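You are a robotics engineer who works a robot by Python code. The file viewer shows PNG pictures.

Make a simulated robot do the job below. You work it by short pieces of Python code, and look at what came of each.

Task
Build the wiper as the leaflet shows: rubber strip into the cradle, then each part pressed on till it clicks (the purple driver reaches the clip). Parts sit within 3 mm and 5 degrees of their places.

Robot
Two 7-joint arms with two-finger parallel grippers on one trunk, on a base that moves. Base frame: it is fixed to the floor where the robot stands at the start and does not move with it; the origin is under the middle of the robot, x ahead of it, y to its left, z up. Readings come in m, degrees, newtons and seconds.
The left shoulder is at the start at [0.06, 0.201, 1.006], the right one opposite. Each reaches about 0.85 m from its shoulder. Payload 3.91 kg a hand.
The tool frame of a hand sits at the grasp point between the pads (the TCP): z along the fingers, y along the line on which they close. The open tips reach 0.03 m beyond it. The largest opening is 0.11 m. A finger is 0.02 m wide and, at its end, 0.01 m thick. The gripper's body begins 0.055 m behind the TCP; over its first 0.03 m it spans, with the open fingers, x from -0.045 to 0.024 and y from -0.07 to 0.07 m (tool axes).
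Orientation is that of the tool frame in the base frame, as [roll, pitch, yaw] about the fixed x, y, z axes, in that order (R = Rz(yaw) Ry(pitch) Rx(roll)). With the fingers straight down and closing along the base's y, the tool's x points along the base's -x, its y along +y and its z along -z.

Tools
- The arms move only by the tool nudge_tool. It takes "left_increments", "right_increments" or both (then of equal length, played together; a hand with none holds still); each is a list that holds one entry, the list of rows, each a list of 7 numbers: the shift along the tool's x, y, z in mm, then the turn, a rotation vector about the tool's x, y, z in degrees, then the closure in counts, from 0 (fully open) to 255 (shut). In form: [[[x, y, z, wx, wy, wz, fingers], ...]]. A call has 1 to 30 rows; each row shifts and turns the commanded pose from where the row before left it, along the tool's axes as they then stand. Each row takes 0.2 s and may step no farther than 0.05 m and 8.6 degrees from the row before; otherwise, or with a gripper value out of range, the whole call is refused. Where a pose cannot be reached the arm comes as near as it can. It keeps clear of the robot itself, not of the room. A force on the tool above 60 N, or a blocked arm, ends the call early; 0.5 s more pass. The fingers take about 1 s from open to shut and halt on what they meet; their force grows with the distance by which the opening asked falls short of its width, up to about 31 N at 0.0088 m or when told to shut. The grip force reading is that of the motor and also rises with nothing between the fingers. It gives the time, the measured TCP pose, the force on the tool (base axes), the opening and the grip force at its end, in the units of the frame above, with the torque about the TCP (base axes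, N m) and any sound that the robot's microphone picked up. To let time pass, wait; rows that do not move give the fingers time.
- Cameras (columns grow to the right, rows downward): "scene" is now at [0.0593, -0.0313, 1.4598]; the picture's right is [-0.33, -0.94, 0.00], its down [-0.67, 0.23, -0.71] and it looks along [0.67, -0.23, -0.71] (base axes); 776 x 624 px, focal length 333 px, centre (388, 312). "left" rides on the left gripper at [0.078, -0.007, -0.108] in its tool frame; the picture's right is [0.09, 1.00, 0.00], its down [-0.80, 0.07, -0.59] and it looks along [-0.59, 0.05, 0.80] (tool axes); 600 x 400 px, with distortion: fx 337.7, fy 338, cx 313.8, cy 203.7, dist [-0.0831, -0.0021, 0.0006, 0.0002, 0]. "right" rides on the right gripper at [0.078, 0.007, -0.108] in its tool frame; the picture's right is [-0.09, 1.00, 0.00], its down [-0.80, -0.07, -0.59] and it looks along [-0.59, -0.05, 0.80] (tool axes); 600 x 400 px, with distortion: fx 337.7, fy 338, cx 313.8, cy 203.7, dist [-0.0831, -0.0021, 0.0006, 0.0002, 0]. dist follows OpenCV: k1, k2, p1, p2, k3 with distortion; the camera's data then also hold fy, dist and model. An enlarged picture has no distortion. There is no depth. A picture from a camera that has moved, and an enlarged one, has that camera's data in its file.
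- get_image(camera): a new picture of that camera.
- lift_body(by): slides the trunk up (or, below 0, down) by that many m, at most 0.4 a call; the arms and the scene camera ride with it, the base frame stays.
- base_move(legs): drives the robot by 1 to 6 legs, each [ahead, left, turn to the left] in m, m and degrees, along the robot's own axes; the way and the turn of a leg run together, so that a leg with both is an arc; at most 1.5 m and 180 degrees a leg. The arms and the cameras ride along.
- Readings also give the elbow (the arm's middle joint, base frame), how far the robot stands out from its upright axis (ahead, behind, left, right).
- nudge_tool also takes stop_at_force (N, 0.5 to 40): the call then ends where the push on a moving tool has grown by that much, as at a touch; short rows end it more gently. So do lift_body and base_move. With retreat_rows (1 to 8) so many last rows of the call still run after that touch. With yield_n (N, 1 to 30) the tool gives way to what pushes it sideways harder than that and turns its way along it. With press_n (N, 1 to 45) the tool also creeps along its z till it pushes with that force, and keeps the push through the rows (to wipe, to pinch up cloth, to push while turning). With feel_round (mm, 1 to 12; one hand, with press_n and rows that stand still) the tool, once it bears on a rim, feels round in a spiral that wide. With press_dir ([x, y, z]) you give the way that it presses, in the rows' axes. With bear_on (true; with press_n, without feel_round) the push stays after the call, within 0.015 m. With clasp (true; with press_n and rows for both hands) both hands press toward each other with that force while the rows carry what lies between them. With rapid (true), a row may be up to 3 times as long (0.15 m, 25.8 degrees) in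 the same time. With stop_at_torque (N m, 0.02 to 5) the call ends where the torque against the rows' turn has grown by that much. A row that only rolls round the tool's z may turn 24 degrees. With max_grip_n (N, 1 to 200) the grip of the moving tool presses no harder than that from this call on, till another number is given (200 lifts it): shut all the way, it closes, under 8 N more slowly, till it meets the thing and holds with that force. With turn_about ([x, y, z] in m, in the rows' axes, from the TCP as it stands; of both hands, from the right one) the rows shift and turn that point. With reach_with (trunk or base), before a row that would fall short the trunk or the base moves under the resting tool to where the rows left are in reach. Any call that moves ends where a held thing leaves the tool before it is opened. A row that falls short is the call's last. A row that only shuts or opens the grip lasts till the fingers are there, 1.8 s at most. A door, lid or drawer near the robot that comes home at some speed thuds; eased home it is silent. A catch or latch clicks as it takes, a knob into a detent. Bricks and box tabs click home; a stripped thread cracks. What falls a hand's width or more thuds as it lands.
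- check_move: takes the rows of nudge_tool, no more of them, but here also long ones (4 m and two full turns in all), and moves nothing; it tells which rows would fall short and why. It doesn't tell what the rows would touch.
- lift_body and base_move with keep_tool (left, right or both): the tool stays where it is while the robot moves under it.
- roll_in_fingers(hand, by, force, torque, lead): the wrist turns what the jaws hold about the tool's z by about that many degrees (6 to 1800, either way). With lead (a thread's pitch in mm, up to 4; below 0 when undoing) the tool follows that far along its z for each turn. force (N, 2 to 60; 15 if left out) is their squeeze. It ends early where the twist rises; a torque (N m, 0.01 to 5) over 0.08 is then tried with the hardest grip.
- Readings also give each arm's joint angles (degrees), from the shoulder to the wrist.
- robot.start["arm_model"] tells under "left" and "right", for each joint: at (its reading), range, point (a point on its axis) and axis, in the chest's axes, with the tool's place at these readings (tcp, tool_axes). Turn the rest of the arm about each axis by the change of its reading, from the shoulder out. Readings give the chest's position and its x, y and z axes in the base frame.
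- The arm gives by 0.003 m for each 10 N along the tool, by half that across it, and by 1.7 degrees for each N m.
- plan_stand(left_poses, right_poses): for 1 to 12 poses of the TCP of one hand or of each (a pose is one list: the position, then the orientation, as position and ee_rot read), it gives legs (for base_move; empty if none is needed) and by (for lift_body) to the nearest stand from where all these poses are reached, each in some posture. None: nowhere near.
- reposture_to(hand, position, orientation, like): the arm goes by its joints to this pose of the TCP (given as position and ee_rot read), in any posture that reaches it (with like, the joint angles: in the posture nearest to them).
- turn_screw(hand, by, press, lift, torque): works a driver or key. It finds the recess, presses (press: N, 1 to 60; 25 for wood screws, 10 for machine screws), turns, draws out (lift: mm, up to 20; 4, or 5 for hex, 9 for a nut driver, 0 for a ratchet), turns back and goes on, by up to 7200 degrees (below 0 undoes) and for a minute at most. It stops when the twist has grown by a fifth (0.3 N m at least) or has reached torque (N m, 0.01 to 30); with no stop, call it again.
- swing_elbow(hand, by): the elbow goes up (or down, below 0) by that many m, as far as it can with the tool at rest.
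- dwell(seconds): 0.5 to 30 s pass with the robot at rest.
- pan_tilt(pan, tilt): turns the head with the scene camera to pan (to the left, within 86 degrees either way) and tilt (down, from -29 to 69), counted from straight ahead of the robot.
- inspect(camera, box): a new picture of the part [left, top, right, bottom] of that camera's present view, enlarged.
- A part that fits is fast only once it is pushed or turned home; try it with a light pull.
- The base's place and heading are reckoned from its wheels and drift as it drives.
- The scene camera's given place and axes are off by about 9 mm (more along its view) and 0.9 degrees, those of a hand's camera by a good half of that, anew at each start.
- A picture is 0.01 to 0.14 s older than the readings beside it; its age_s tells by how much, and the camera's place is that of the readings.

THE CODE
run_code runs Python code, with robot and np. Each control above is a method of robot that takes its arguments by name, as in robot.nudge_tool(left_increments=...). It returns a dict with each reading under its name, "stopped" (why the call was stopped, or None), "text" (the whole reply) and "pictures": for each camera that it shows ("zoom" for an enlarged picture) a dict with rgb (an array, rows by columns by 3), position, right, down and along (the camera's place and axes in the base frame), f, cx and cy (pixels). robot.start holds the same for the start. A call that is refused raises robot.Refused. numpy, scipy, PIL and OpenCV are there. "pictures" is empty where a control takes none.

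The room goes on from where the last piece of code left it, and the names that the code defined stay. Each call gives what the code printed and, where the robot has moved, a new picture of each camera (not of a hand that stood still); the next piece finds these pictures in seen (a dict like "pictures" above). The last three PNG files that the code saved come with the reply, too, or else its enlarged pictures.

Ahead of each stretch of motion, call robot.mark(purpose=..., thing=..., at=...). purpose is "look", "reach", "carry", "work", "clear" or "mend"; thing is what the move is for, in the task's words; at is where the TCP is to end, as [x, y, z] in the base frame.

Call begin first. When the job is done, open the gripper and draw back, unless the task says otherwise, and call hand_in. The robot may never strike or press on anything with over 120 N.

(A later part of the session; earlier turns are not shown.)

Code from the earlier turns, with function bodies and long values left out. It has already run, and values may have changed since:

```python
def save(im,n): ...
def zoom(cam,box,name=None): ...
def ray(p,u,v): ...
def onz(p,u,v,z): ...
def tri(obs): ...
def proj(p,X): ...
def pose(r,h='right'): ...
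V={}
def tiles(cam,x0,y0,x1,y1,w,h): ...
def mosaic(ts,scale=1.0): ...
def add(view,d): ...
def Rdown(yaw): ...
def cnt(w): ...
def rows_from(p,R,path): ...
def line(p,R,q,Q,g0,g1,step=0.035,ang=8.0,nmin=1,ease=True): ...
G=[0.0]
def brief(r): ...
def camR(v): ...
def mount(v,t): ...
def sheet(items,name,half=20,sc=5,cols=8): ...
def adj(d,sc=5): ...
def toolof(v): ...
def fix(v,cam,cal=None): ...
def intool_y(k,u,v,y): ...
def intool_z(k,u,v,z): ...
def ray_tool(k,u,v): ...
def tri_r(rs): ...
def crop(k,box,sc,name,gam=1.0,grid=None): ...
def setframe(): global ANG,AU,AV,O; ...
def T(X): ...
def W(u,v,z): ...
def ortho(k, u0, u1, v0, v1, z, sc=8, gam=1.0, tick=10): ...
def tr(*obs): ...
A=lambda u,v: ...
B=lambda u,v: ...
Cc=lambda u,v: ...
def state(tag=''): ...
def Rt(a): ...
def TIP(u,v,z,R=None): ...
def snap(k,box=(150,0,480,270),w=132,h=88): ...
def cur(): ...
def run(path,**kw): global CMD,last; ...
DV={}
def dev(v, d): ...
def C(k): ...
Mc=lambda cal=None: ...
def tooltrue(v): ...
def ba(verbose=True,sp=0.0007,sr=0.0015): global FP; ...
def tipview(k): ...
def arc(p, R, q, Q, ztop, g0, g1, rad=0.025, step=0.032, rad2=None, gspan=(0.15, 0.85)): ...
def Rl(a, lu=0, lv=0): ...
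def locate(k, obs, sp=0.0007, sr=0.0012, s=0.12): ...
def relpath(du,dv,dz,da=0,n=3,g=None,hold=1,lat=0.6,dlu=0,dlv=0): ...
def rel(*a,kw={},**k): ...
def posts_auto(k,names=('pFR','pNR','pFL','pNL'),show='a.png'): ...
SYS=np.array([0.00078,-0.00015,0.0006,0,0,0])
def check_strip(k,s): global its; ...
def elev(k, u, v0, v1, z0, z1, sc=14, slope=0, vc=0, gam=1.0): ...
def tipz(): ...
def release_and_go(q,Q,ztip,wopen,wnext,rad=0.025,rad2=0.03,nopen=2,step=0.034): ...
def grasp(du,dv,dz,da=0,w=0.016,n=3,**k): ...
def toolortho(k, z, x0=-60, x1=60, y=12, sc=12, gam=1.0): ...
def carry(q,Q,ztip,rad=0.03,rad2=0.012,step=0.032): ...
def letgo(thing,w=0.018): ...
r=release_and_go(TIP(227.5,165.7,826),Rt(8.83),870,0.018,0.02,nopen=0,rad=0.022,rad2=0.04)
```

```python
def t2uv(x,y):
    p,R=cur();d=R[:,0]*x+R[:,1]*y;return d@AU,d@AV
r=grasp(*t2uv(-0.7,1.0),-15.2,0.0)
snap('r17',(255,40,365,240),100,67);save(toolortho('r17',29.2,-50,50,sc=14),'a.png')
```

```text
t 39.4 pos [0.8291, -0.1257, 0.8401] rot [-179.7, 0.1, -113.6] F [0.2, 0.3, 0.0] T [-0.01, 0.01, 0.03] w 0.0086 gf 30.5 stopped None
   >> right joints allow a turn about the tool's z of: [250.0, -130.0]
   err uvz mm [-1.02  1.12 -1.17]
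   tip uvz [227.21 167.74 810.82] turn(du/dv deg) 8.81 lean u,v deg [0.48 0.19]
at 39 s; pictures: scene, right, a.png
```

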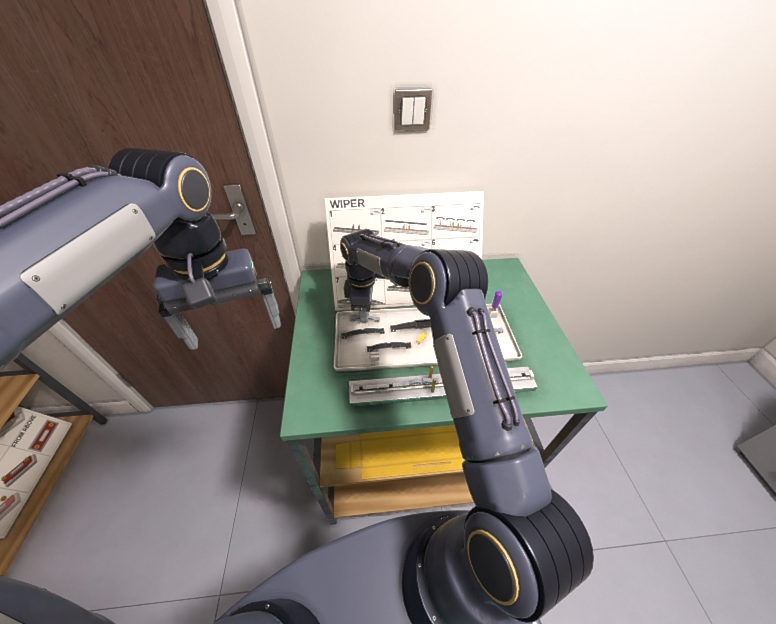

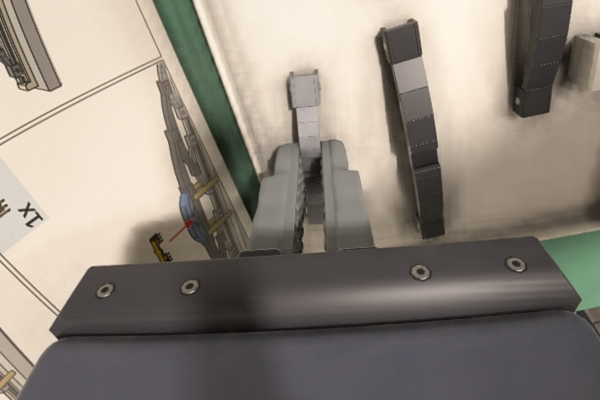

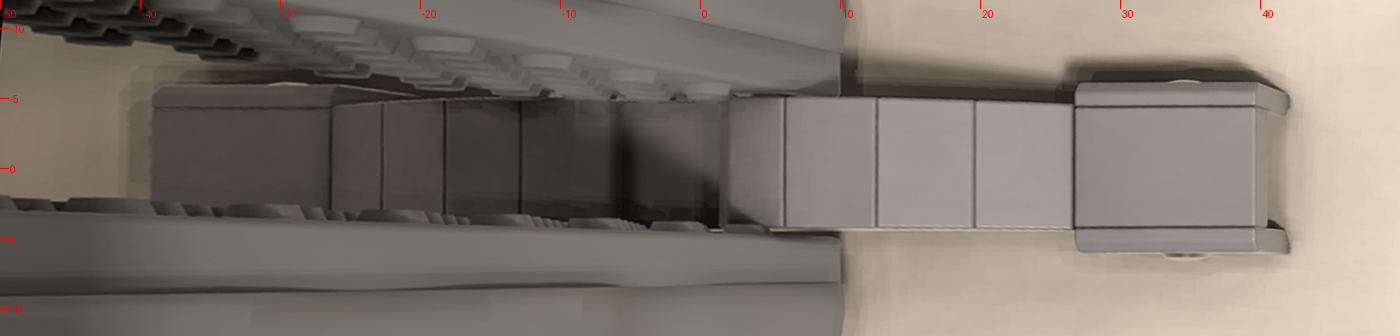

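```python
robot.mark(purpose='carry',thing='grey yoke',at=list(TIP(0.3,152.6,834)))
r=carry(TIP(0.8,152.8,844),Rl(0,0.2,0.1),866,rad=0.04,rad2=0.02)
def hovercheck(k,zt,zp,v0,v1,box=(255,0,365,250),gam=1.0,uh=12):
    snap(k,box,100,67);DV[k]=np.array([0.0003,-0.0005,0.0002,0,0,0]);tipview(k)
    p,R=tooltrue(C(k));t=T(p+R[:,2]*.03)
    save(np.vstack([ortho(k,-uh,uh,v0,v1,zt,sc=12,gam=gam),ortho(k,-uh,uh,v0,v1,t[2]+30-zp,sc=12,gam=gam)]),'a.png')
hovercheck('r18',831.5,28.2,80,220)
```

```text
t 42.4 pos [0.607, -0.0849, 0.8771] rot [179.9, 0.0, -105.0] F [-0.2, -0.2, -1.1] T [0.01, -0.01, -0.01] w 0.0086 gf 31.2 stopped None
   >> right joints allow a turn about the tool's z of: [290.0, -150.0]
   err uvz mm [-0.38 -2.51  3.78]
   tip uvz [  0.52 150.35 847.78] turn(du/dv deg) 0.23 lean u,v deg [-0.02 -0.01]
r18 tip [  0.94 149.94 847.98] turn 0.23 lean [-0.02 -0.01]
at 42 s; pictures: scene, right, a.png
```

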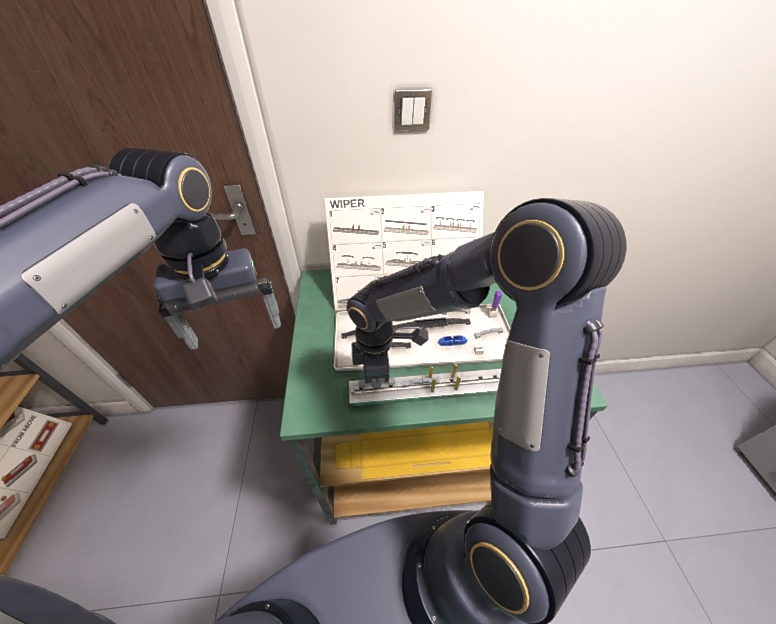

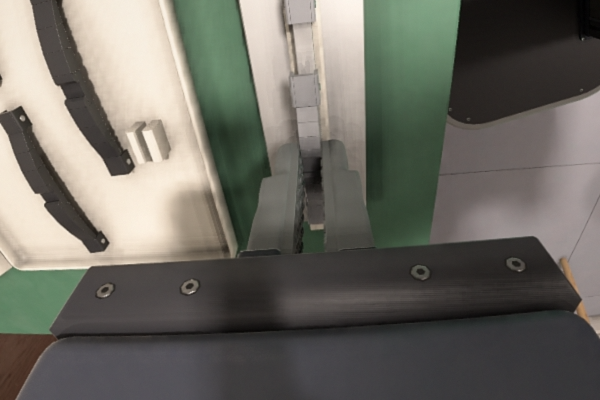

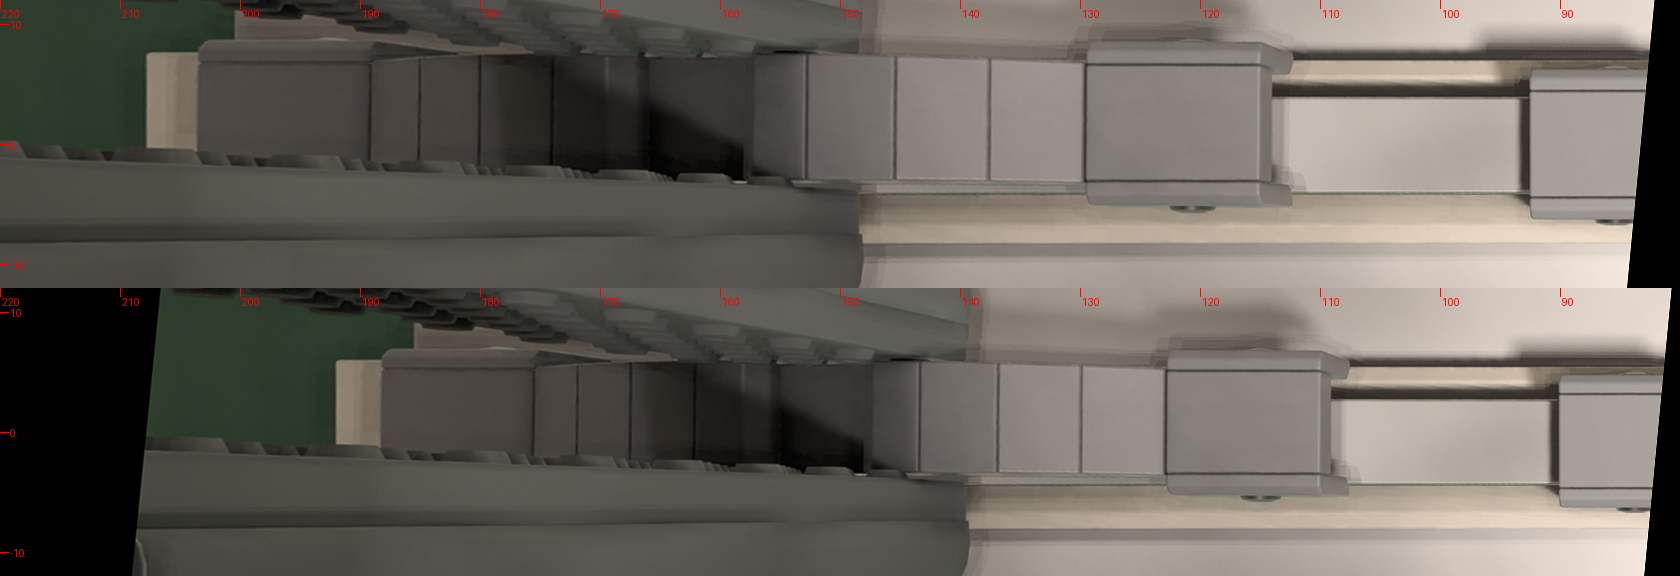

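```python
r=rel(-0.8,2.7,-5.5,-0.15,n=3,hold=2,lat=0.67)
hovercheck('r19',831.5,28.2,80,220)
```

```text
t 43.5 pos [0.6055, -0.0822, 0.8704] rot [179.9, 0.0, -104.4] F [-1.1, 0.5, 0.0] T [0.01, 0.01, -0.04] w 0.0086 gf 30.8 stopped None
   >> right joints allow a turn about the tool's z of: [290.0, -150.0]
   err uvz mm [-0.31  0.13 -1.04]
   tip uvz [ -0.59 153.18 841.24] turn(du/dv deg) -0.24 lean u,v deg [-0.    0.03]
r19 tip [ -0.17 152.77 841.44] turn -0.24 lean [-0.    0.03]
at 44 s; pictures: scene, right, a.png
```

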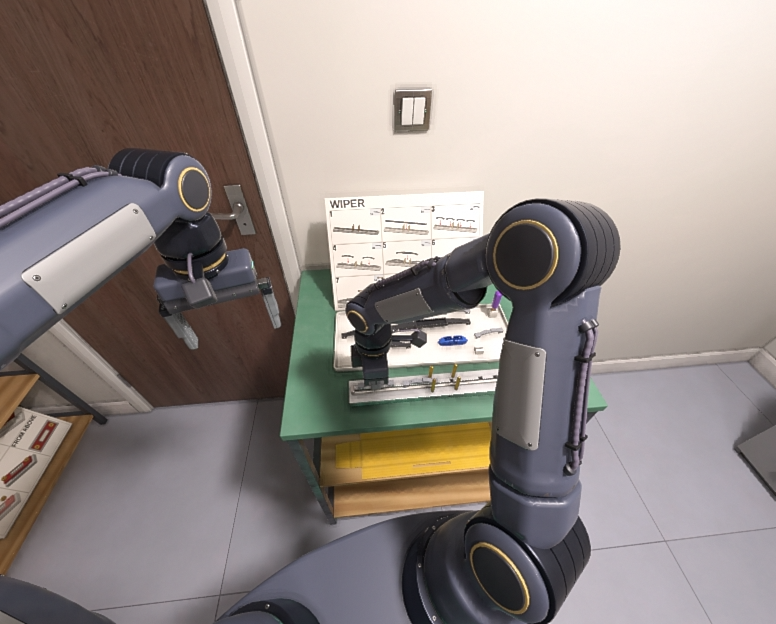

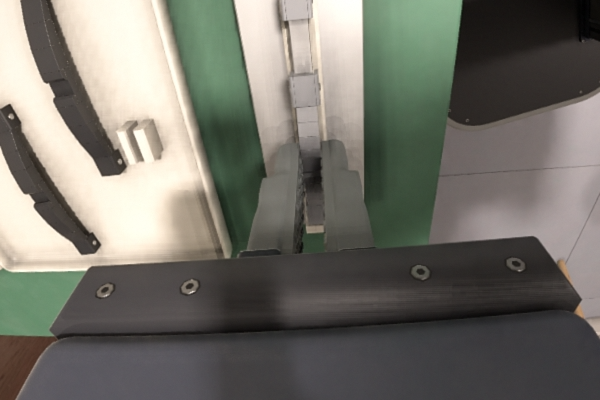

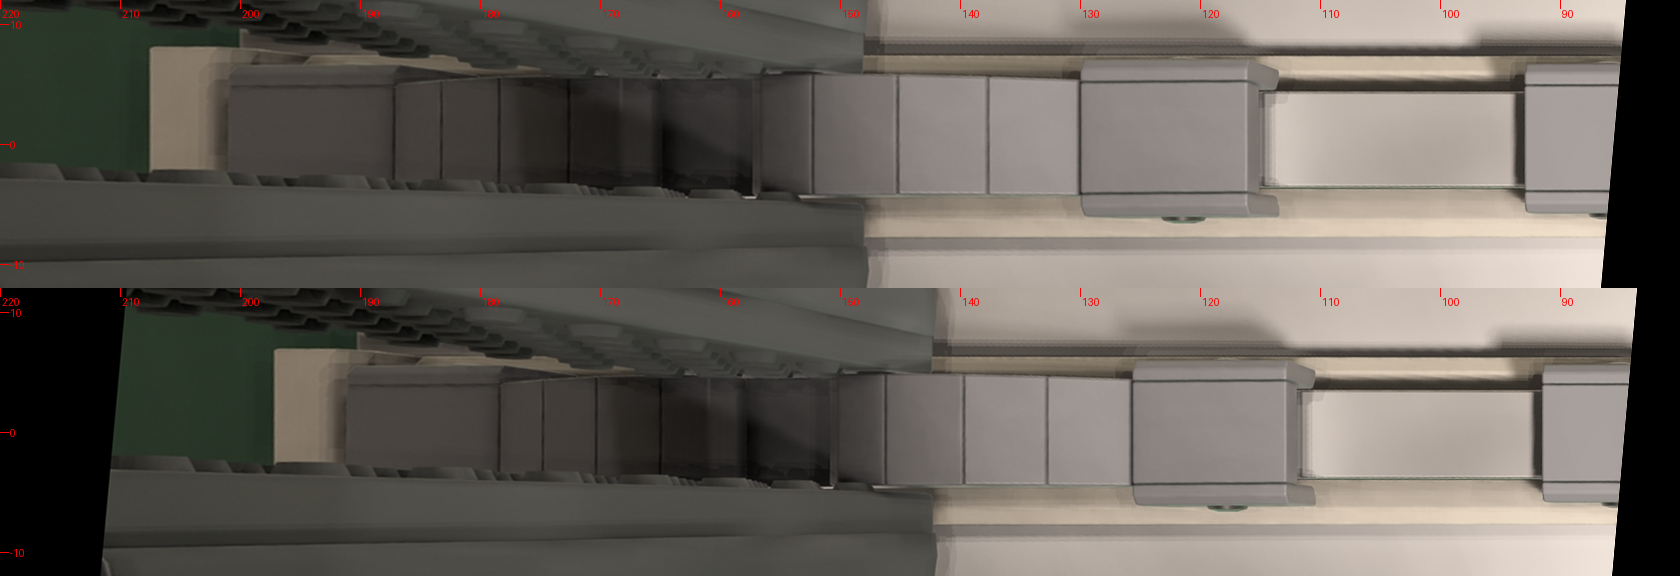

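```python
def press(du,dv,da,travel,F=25,extra=10.5):
    n=int(np.ceil((travel+extra)/1.7))
    return rel(du,dv,-(travel+extra),da,n=n,hold=1,lat=1.0/n,kw=dict(stop_at_force=F))
robot.mark(purpose='work',thing='grey yoke',at=list(TIP(0.3,152.6,834)))
r=press(0.5,0.3,0.2,7.6)
hovercheck('r20',831.5,28.2,80,220);zoom('scene',[345,365,405,405],'b.png')
```

```text
t 46.4 pos [0.6072, -0.0823, 0.8629] rot [179.6, 0.1, -105.0] F [-2.5, 0.1, 2.2] T [0.08, 0.07, -0.02] w 0.0086 gf 30.9 stopped stopped in row 12 (right hand): the force on the tool changed by as much as was asked; the commanded pose now lies on the row's line, as far along as the tool got
   >> right joints allow a turn about the tool's z of: [290.0, -150.0] | heard: snap | stopped in row 12 (right hand): the force on the tool changed by as much as was asked; the commanded pose now lies on the row's line, as far along as the tool got
   err uvz mm [-0.11  0.4  10.49]
   tip uvz [ -0.2  153.88 833.63] turn(du/dv deg) 0.26 lean u,v deg [-0.32  0.13]
r20 tip [  0.22 153.47 833.83] turn 0.26 lean [-0.32  0.13]
at 46 s; pictures: scene, right, a.png, b.png
```

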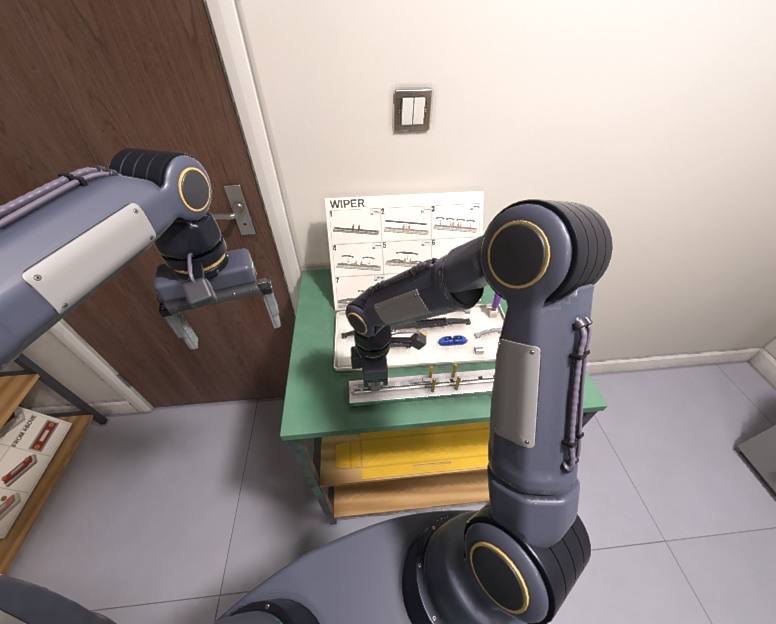

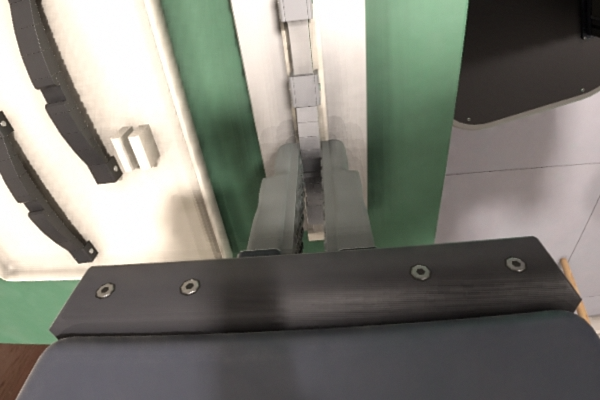

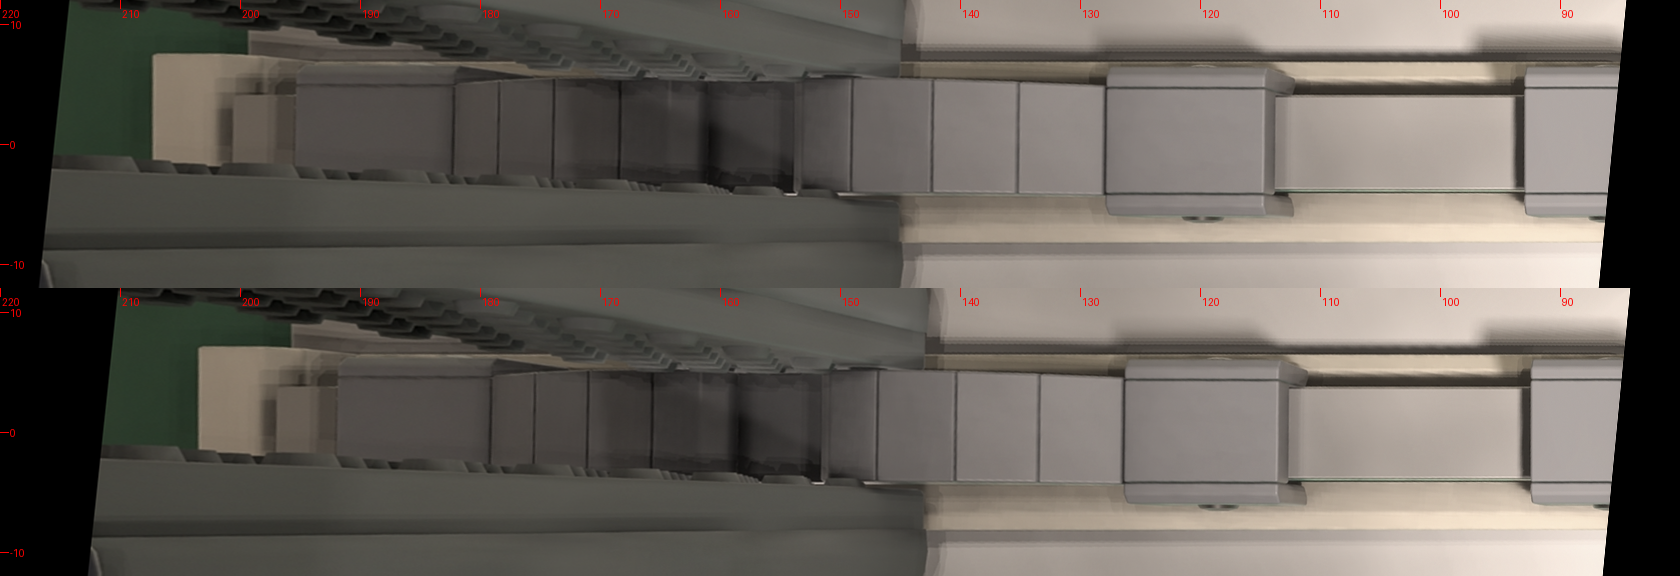

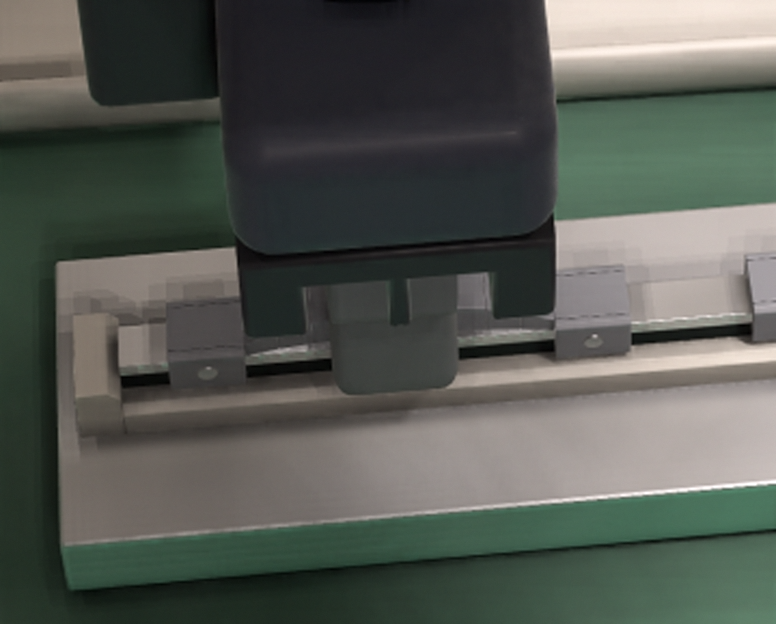

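```python
letgo('grey yoke')
robot.mark(purpose='reach',thing='grey yoke',at=list(TIP(231,-87.4,813)))
r=release_and_go(TIP(230,-87.4,825),Rt(2.53),872,0.018,0.016,nopen=0,rad=0.022,rad2=0.04,step=0.04)
snap('r21',(215,30,365,240),100,67)
V['s10']=mosaic(tiles('scene',335,345,550,410,128,103))
save(toolortho('r21',44,-50,60,y=28,sc=13),'a.png');save(elev('s10',-5.8,70,215,815,850,sc=12),'b.png')
```

```text
t 47.2 pos [0.6083, -0.0821, 0.8639] rot [179.6, 0.1, -105.1] F [0.6, 0.1, 0.2] T [-0.01, 0.03, -0.01] w 0.0184 gf 0.0 stopped None
   >> right joints allow a turn about the tool's z of: [290.0, -150.0]
   err uvz mm [ 0.51  0.01 -1.22]
   tip uvz [  0.31 153.89 832.41] turn(du/dv deg) 0.27 lean u,v deg [-0.44  0.05]
t 50.6 pos [0.7681, -0.3745, 0.8558] rot [-179.8, 0.0, -107.5] F [-0.4, 0.3, 0.2] T [0.01, -0.02, -0.01] w 0.0163 gf 0.1 stopped None
   >> right joints allow a turn about the tool's z of: [290.0, -90.0]
   err uvz mm [ 1.1  -0.48  1.53]
   tip uvz [231.1  -87.88 826.53] turn(du/dv deg) 2.61 lean u,v deg [ 0.25 -0.01]
at 51 s; pictures: scene, right, a.png, b.png
```

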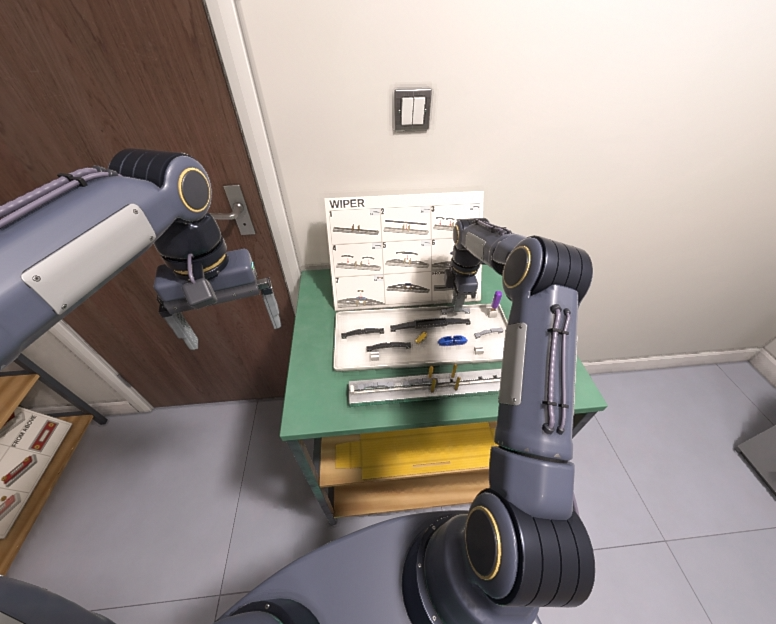

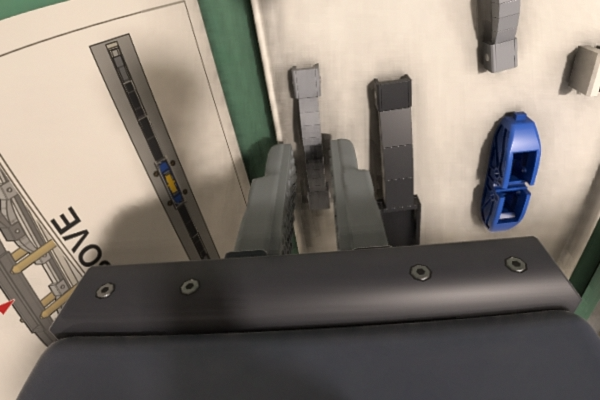

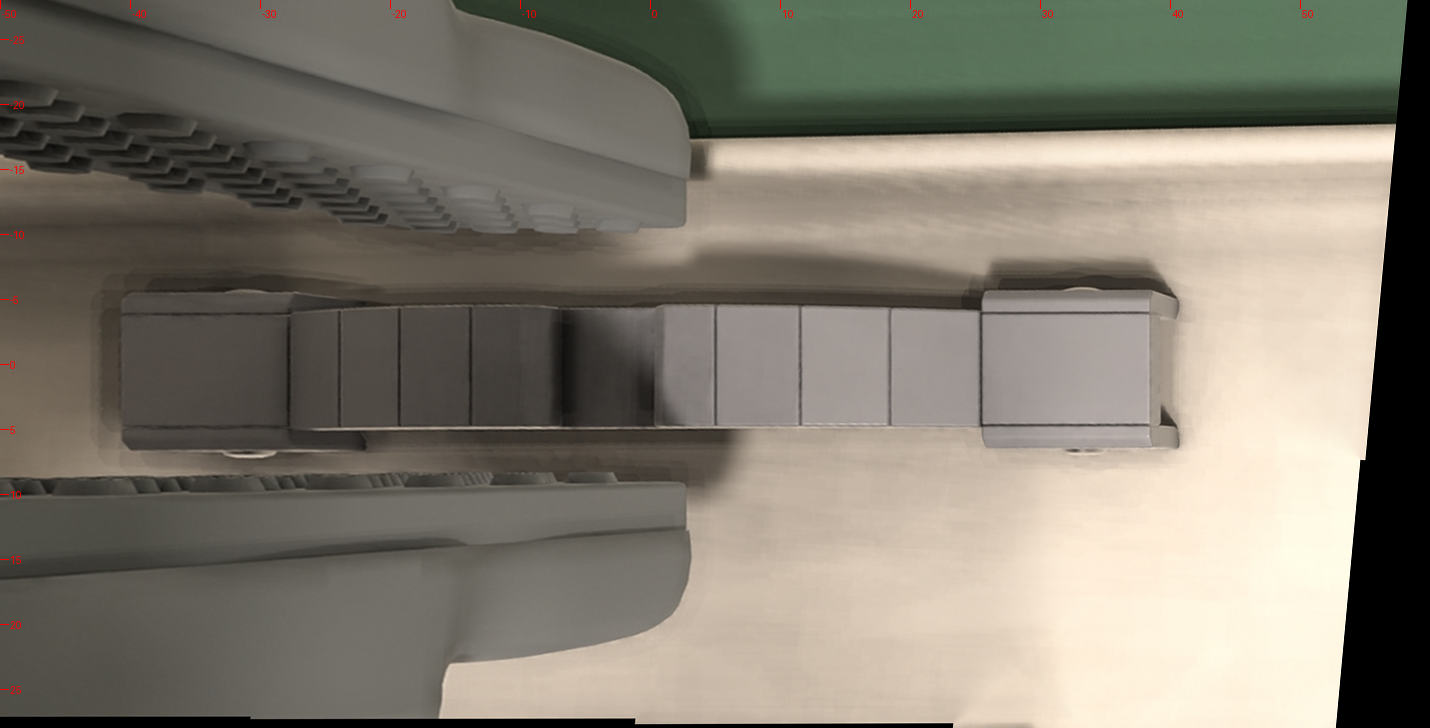

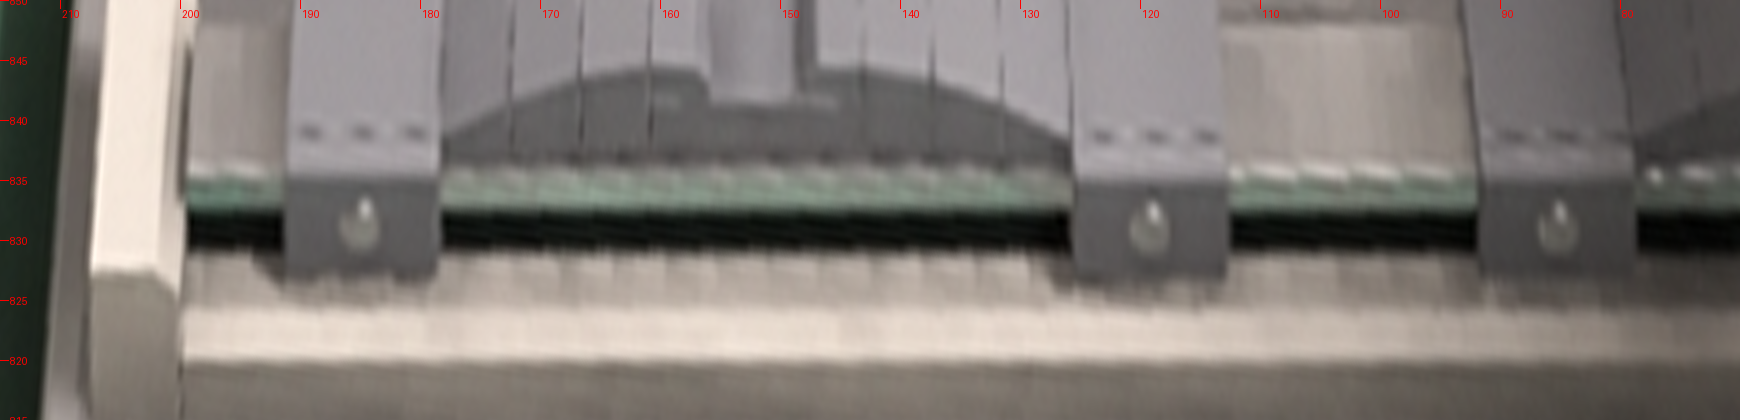

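```python
r=run(relpath(*t2uv(-0.25,0.5),-11.5,-0.05,n=4,g=cnt(0.0125),hold=1),stop_at_force=4)
snap('r22',(215,30,365,240),100,67);save(toolortho('r22',30.5,-50,60,y=22,sc=13),'a.png')
```

```text
t 52.5 pos [0.7698, -0.3758, 0.8458] rot [-179.8, 0.2, -107.3] F [-0.1, 0.7, 1.1] T [0.03, -0.03, 0.0] w 0.0166 gf 0.0 stopped stopped in row 5 (right hand): the force on the tool changed by as much as was asked; the commanded pose now lies on the row's line, as far along as the tool got
   >> right joints allow a turn about the tool's z of: [290.0, -90.0] | stopped in row 5 (right hand): the force on the tool changed by as much as was asked; the commanded pose now lies on the row's line, as far along as the tool got
   err uvz mm [ 0.44 -1.25  0.47]
   tip uvz [231.05 -88.86 815.51] turn(du/dv deg) 2.57 lean u,v deg [0.2  0.13]
at 53 s; pictures: scene, right, a.png
```

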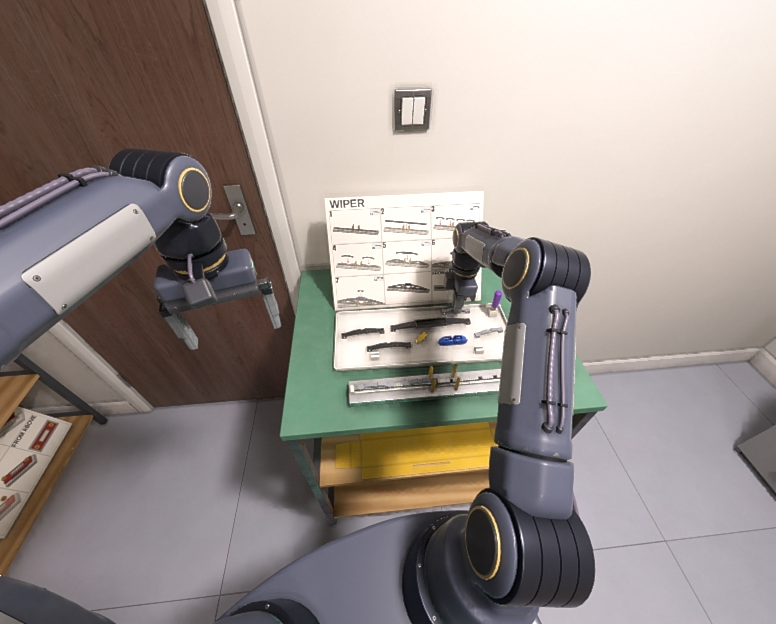

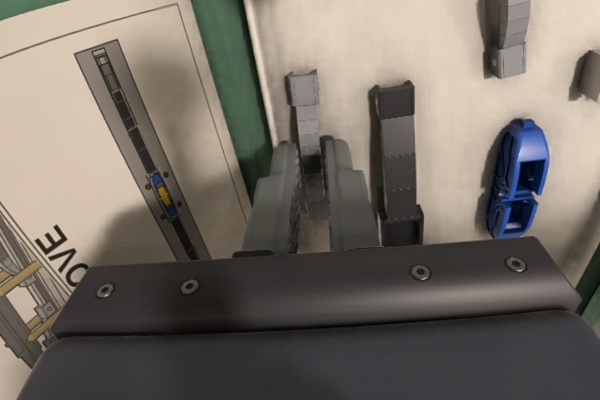

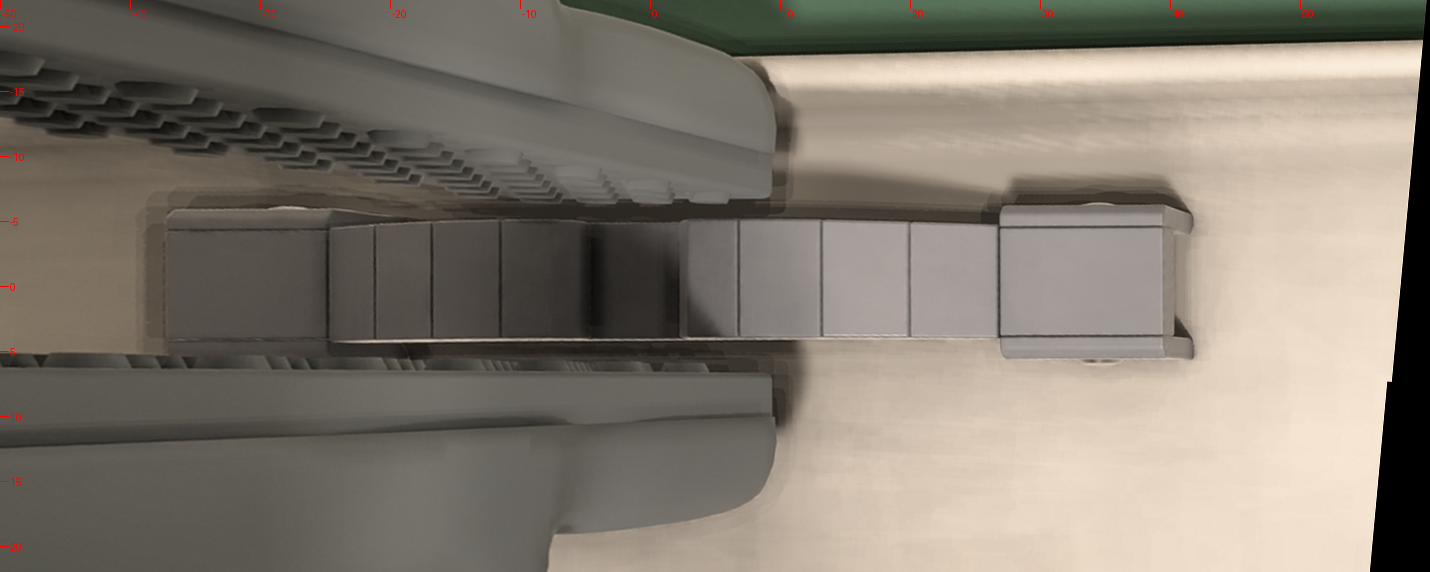

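```python
p,R=cur();g=cnt(0.0094)
du,dv=t2uv(0.3,0.0);G[0]=g
path=[(p,R,g)]+relpath(du,dv,-2.8,0,n=2,hold=1);path+=[(path[-1][0],path[-1][1],255)]
r=run(path)
snap('r23',(255,40,365,240),100,67);save(toolortho('r23',30.2,-50,50,sc=14),'a.png')
```

```text
t 53.8 pos [0.7703, -0.3757, 0.8456] rot [-179.7, 0.1, -107.5] F [-0.4, -0.4, 6.6] T [0.03, -0.03, 0.0] w 0.0086 gf 31.0 stopped None
   >> right joints allow a turn about the tool's z of: [290.0, -90.0]
   err uvz mm [0.85 0.24 3.48]
   tip uvz [231.89 -88.91 816.19] turn(du/dv deg) 2.58 lean u,v deg [0.32 0.09]
at 54 s; pictures: scene, right, a.png
```

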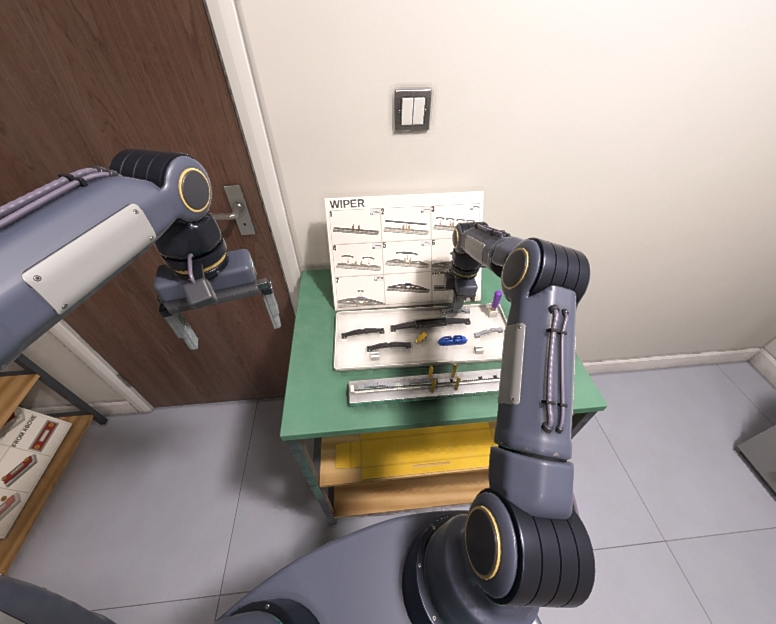

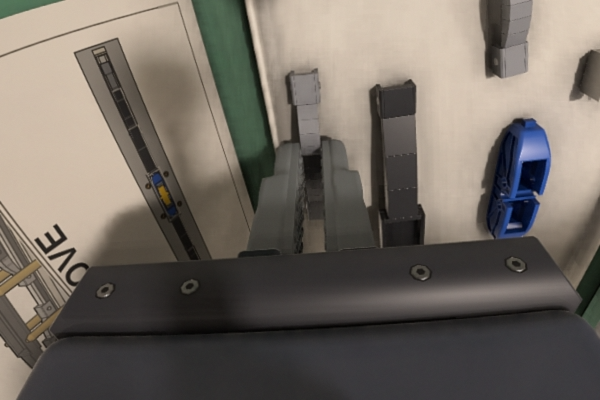

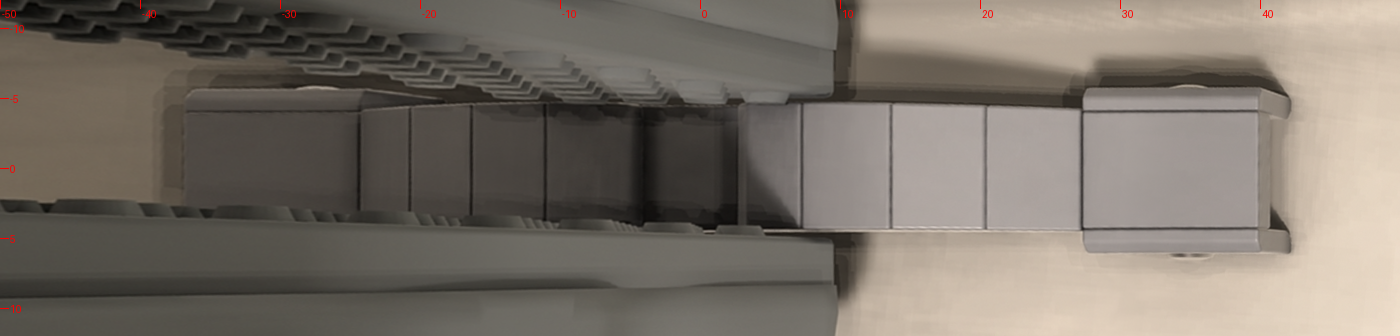

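```python
robot.mark(purpose='carry',thing='grey yoke',at=list(TIP(0.3,-51.7,838.5)))
r=carry(TIP(0.8,-51.5,849.5),Rl(0,0.2,0.1),895,rad=0.05)
snap('r24',(255,0,365,250),100,67);save(toolortho('r24',32.9,-70,70,sc=12),'b.png')
hovercheck('r24',831.5,32.9,-125,30)
```

```text
t 57.2 pos [0.5568, -0.2805, 0.8756] rot [-179.7, 0.1, -104.9] F [-1.2, 0.3, -0.1] T [0.05, 0.0, -0.01] w 0.0085 gf 31.7 stopped None
   >> right joints allow a turn about the tool's z of: [330.0, -110.0]
   err uvz mm [ 0.69  0.11 -4.28]
   tip uvz [  1.59 -51.33 845.22] turn(du/dv deg) 0.19 lean u,v deg [0.39 0.05]
r24 tip [  2.01 -51.74 845.42] turn 0.19 lean [0.39 0.05]
at 57 s; pictures: scene, right, b.png, a.png
```

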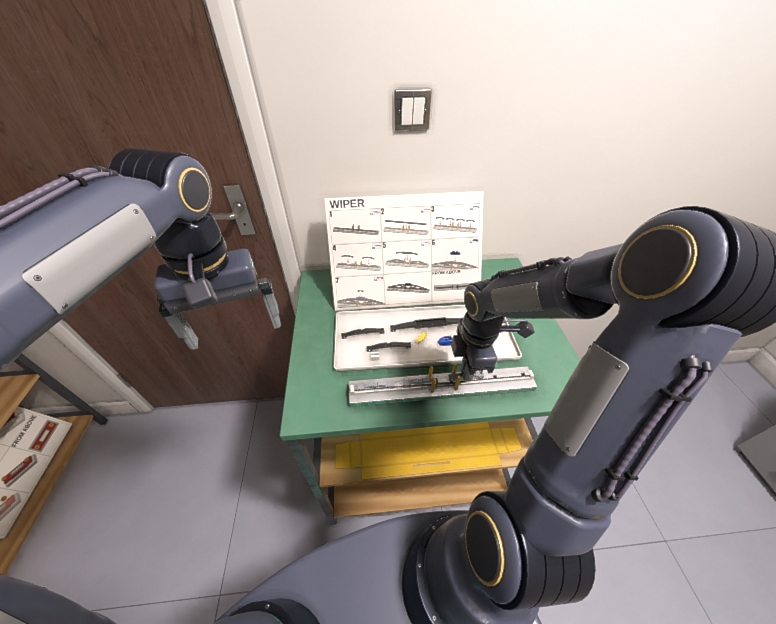

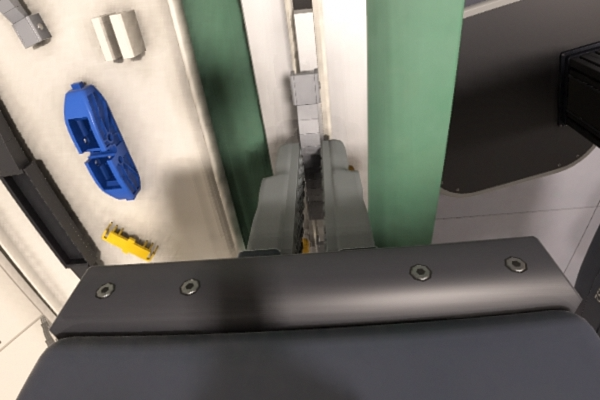

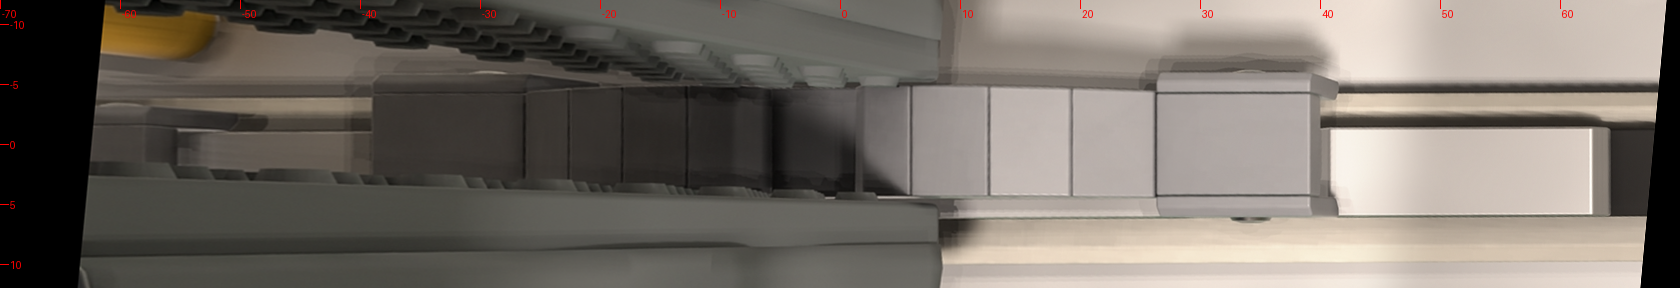

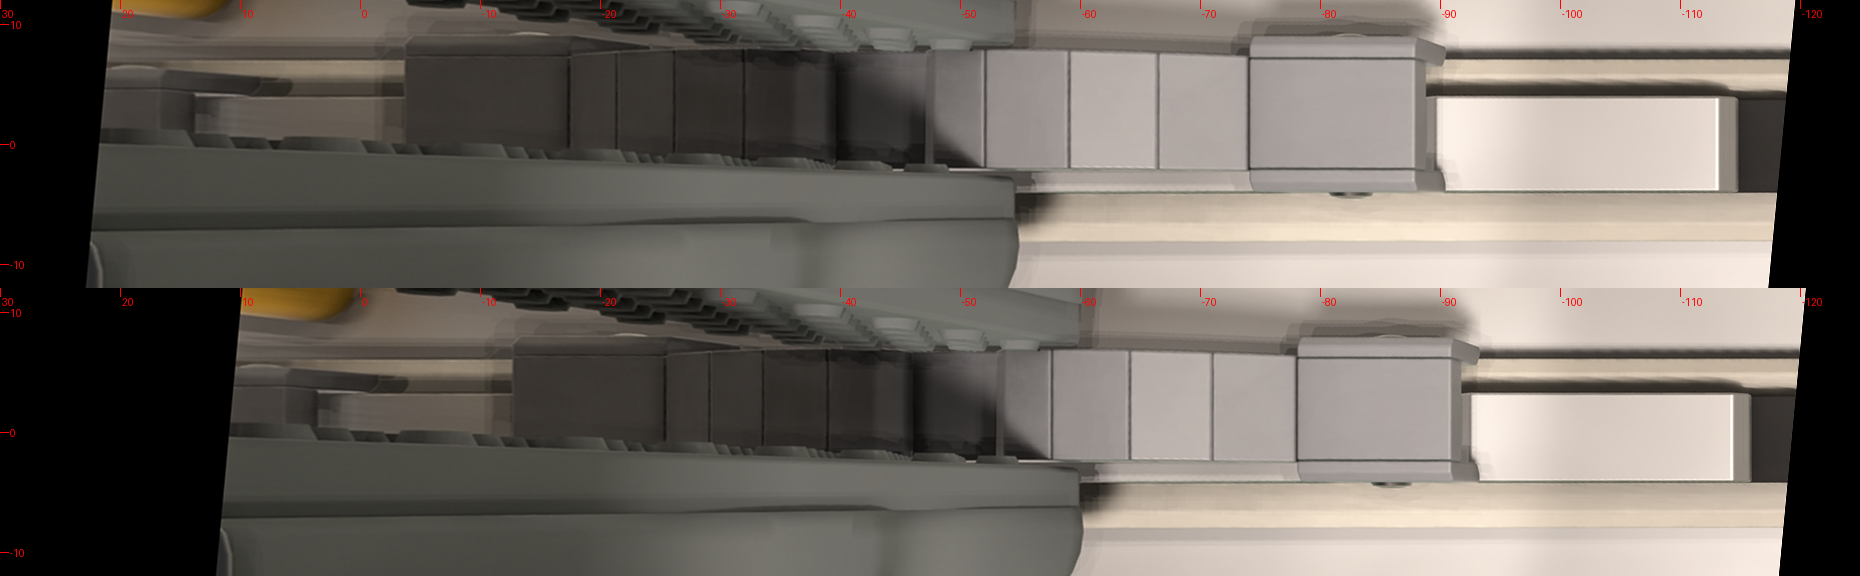

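```python
r=rel(-1.9,-0.3,-0.3,-0.1,n=2,hold=1,lat=1.0)
hovercheck('r25',831.5,32.9,-125,30)
```

```text
t 58.1 pos [0.5526, -0.2797, 0.8755] rot [-179.8, 0.2, -104.5] F [-1.4, -1.0, 0.3] T [-0.03, 0.02, 0.01] w 0.0085 gf 30.7 stopped None
   >> right joints allow a turn about the tool's z of: [330.0, -110.0]
   err uvz mm [-0.2  -0.69  1.31]
   tip uvz [ -0.51 -52.32 846.22] turn(du/dv deg) -0.14 lean u,v deg [0.14 0.08]
r25 tip [ -0.09 -52.73 846.42] turn -0.14 lean [0.14 0.08]
at 58 s; pictures: scene, a.png
```

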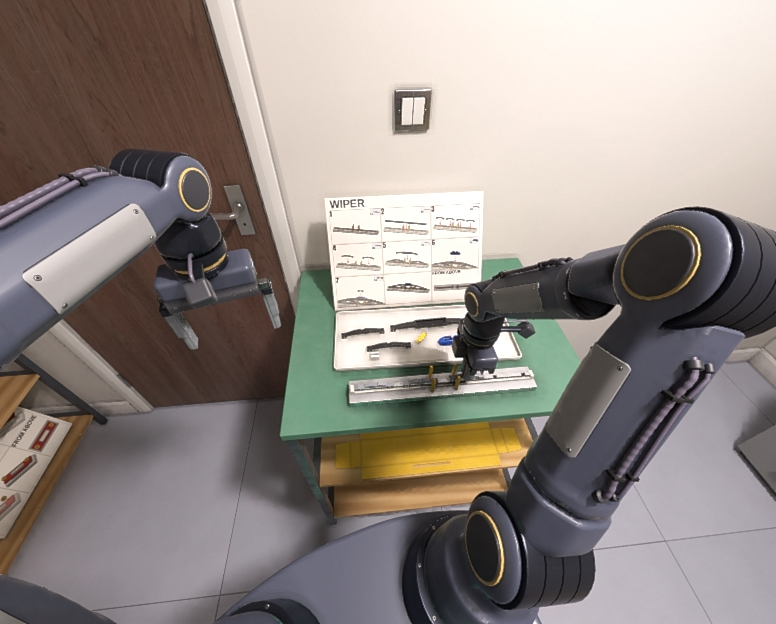

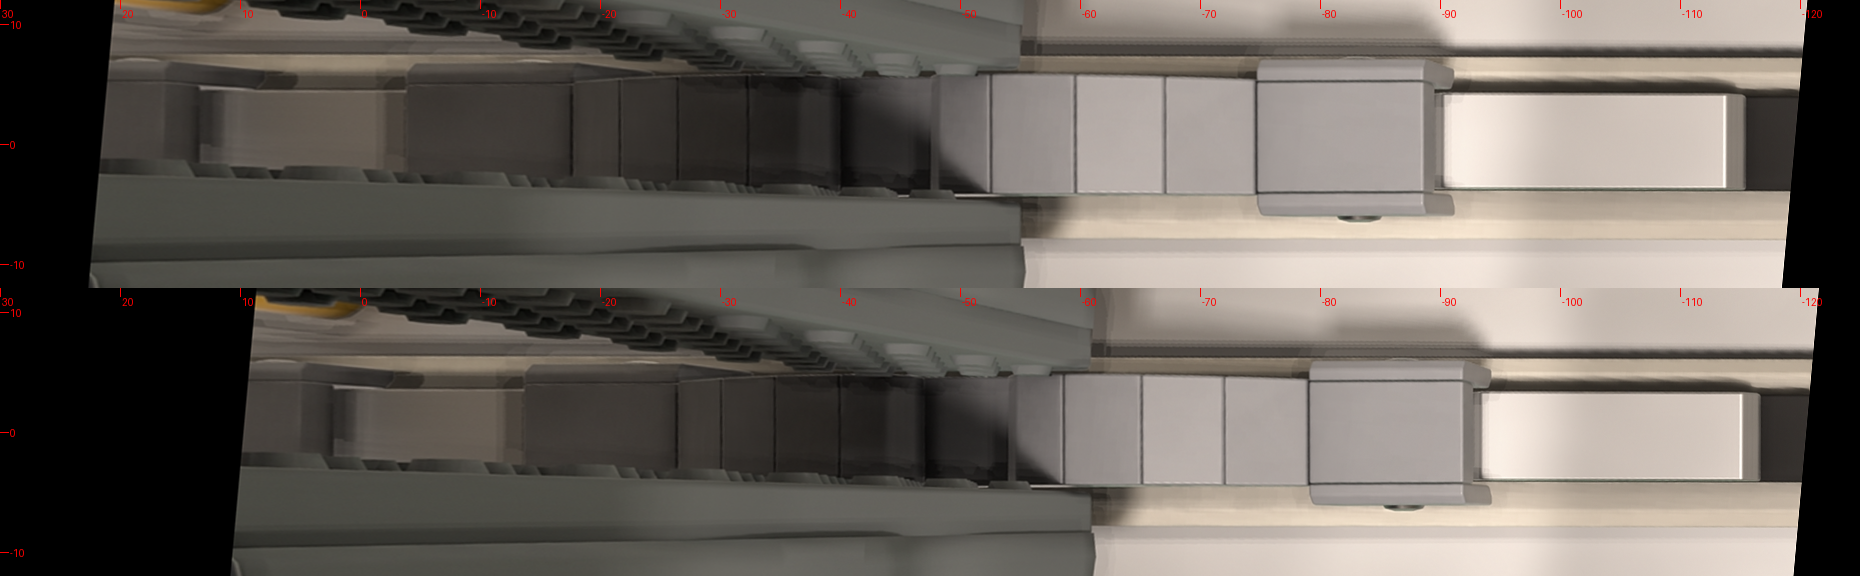

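```python
robot.mark(purpose='work',thing='grey yoke',at=list(TIP(0.3,-51.7,838.5)))
r=press(0.4,0.1,0.3,7.9)
hovercheck('r26',831.5,32.9,-125,30);zoom('scene',[445,355,505,395],'b.png')
```

```text
t 61.1 pos [0.5537, -0.2785, 0.8653] rot [179.9, 0.1, -105.0] F [-2.0, 1.3, 3.4] T [0.02, 0.07, 0.0] w 0.0086 gf 31.5 stopped stopped in row 12 (right hand): the force on the tool changed by as much as was asked; the commanded pose now lies on the row's line, as far along as the tool got
   >> right joints allow a turn about the tool's z of: [330.0, -110.0] | heard: snap | stopped in row 12 (right hand): the force on the tool changed by as much as was asked; the commanded pose now lies on the row's line, as far along as the tool got
   err uvz mm [0.67 2.46 8.64]
   tip uvz [  0.56 -49.76 836.46] turn(du/dv deg) 0.09 lean u,v deg [-0.06  0.2 ]
r26 tip [  0.98 -50.17 836.66] turn 0.09 lean [-0.06  0.2 ]
at 61 s; pictures: scene, right, a.png, b.png
```

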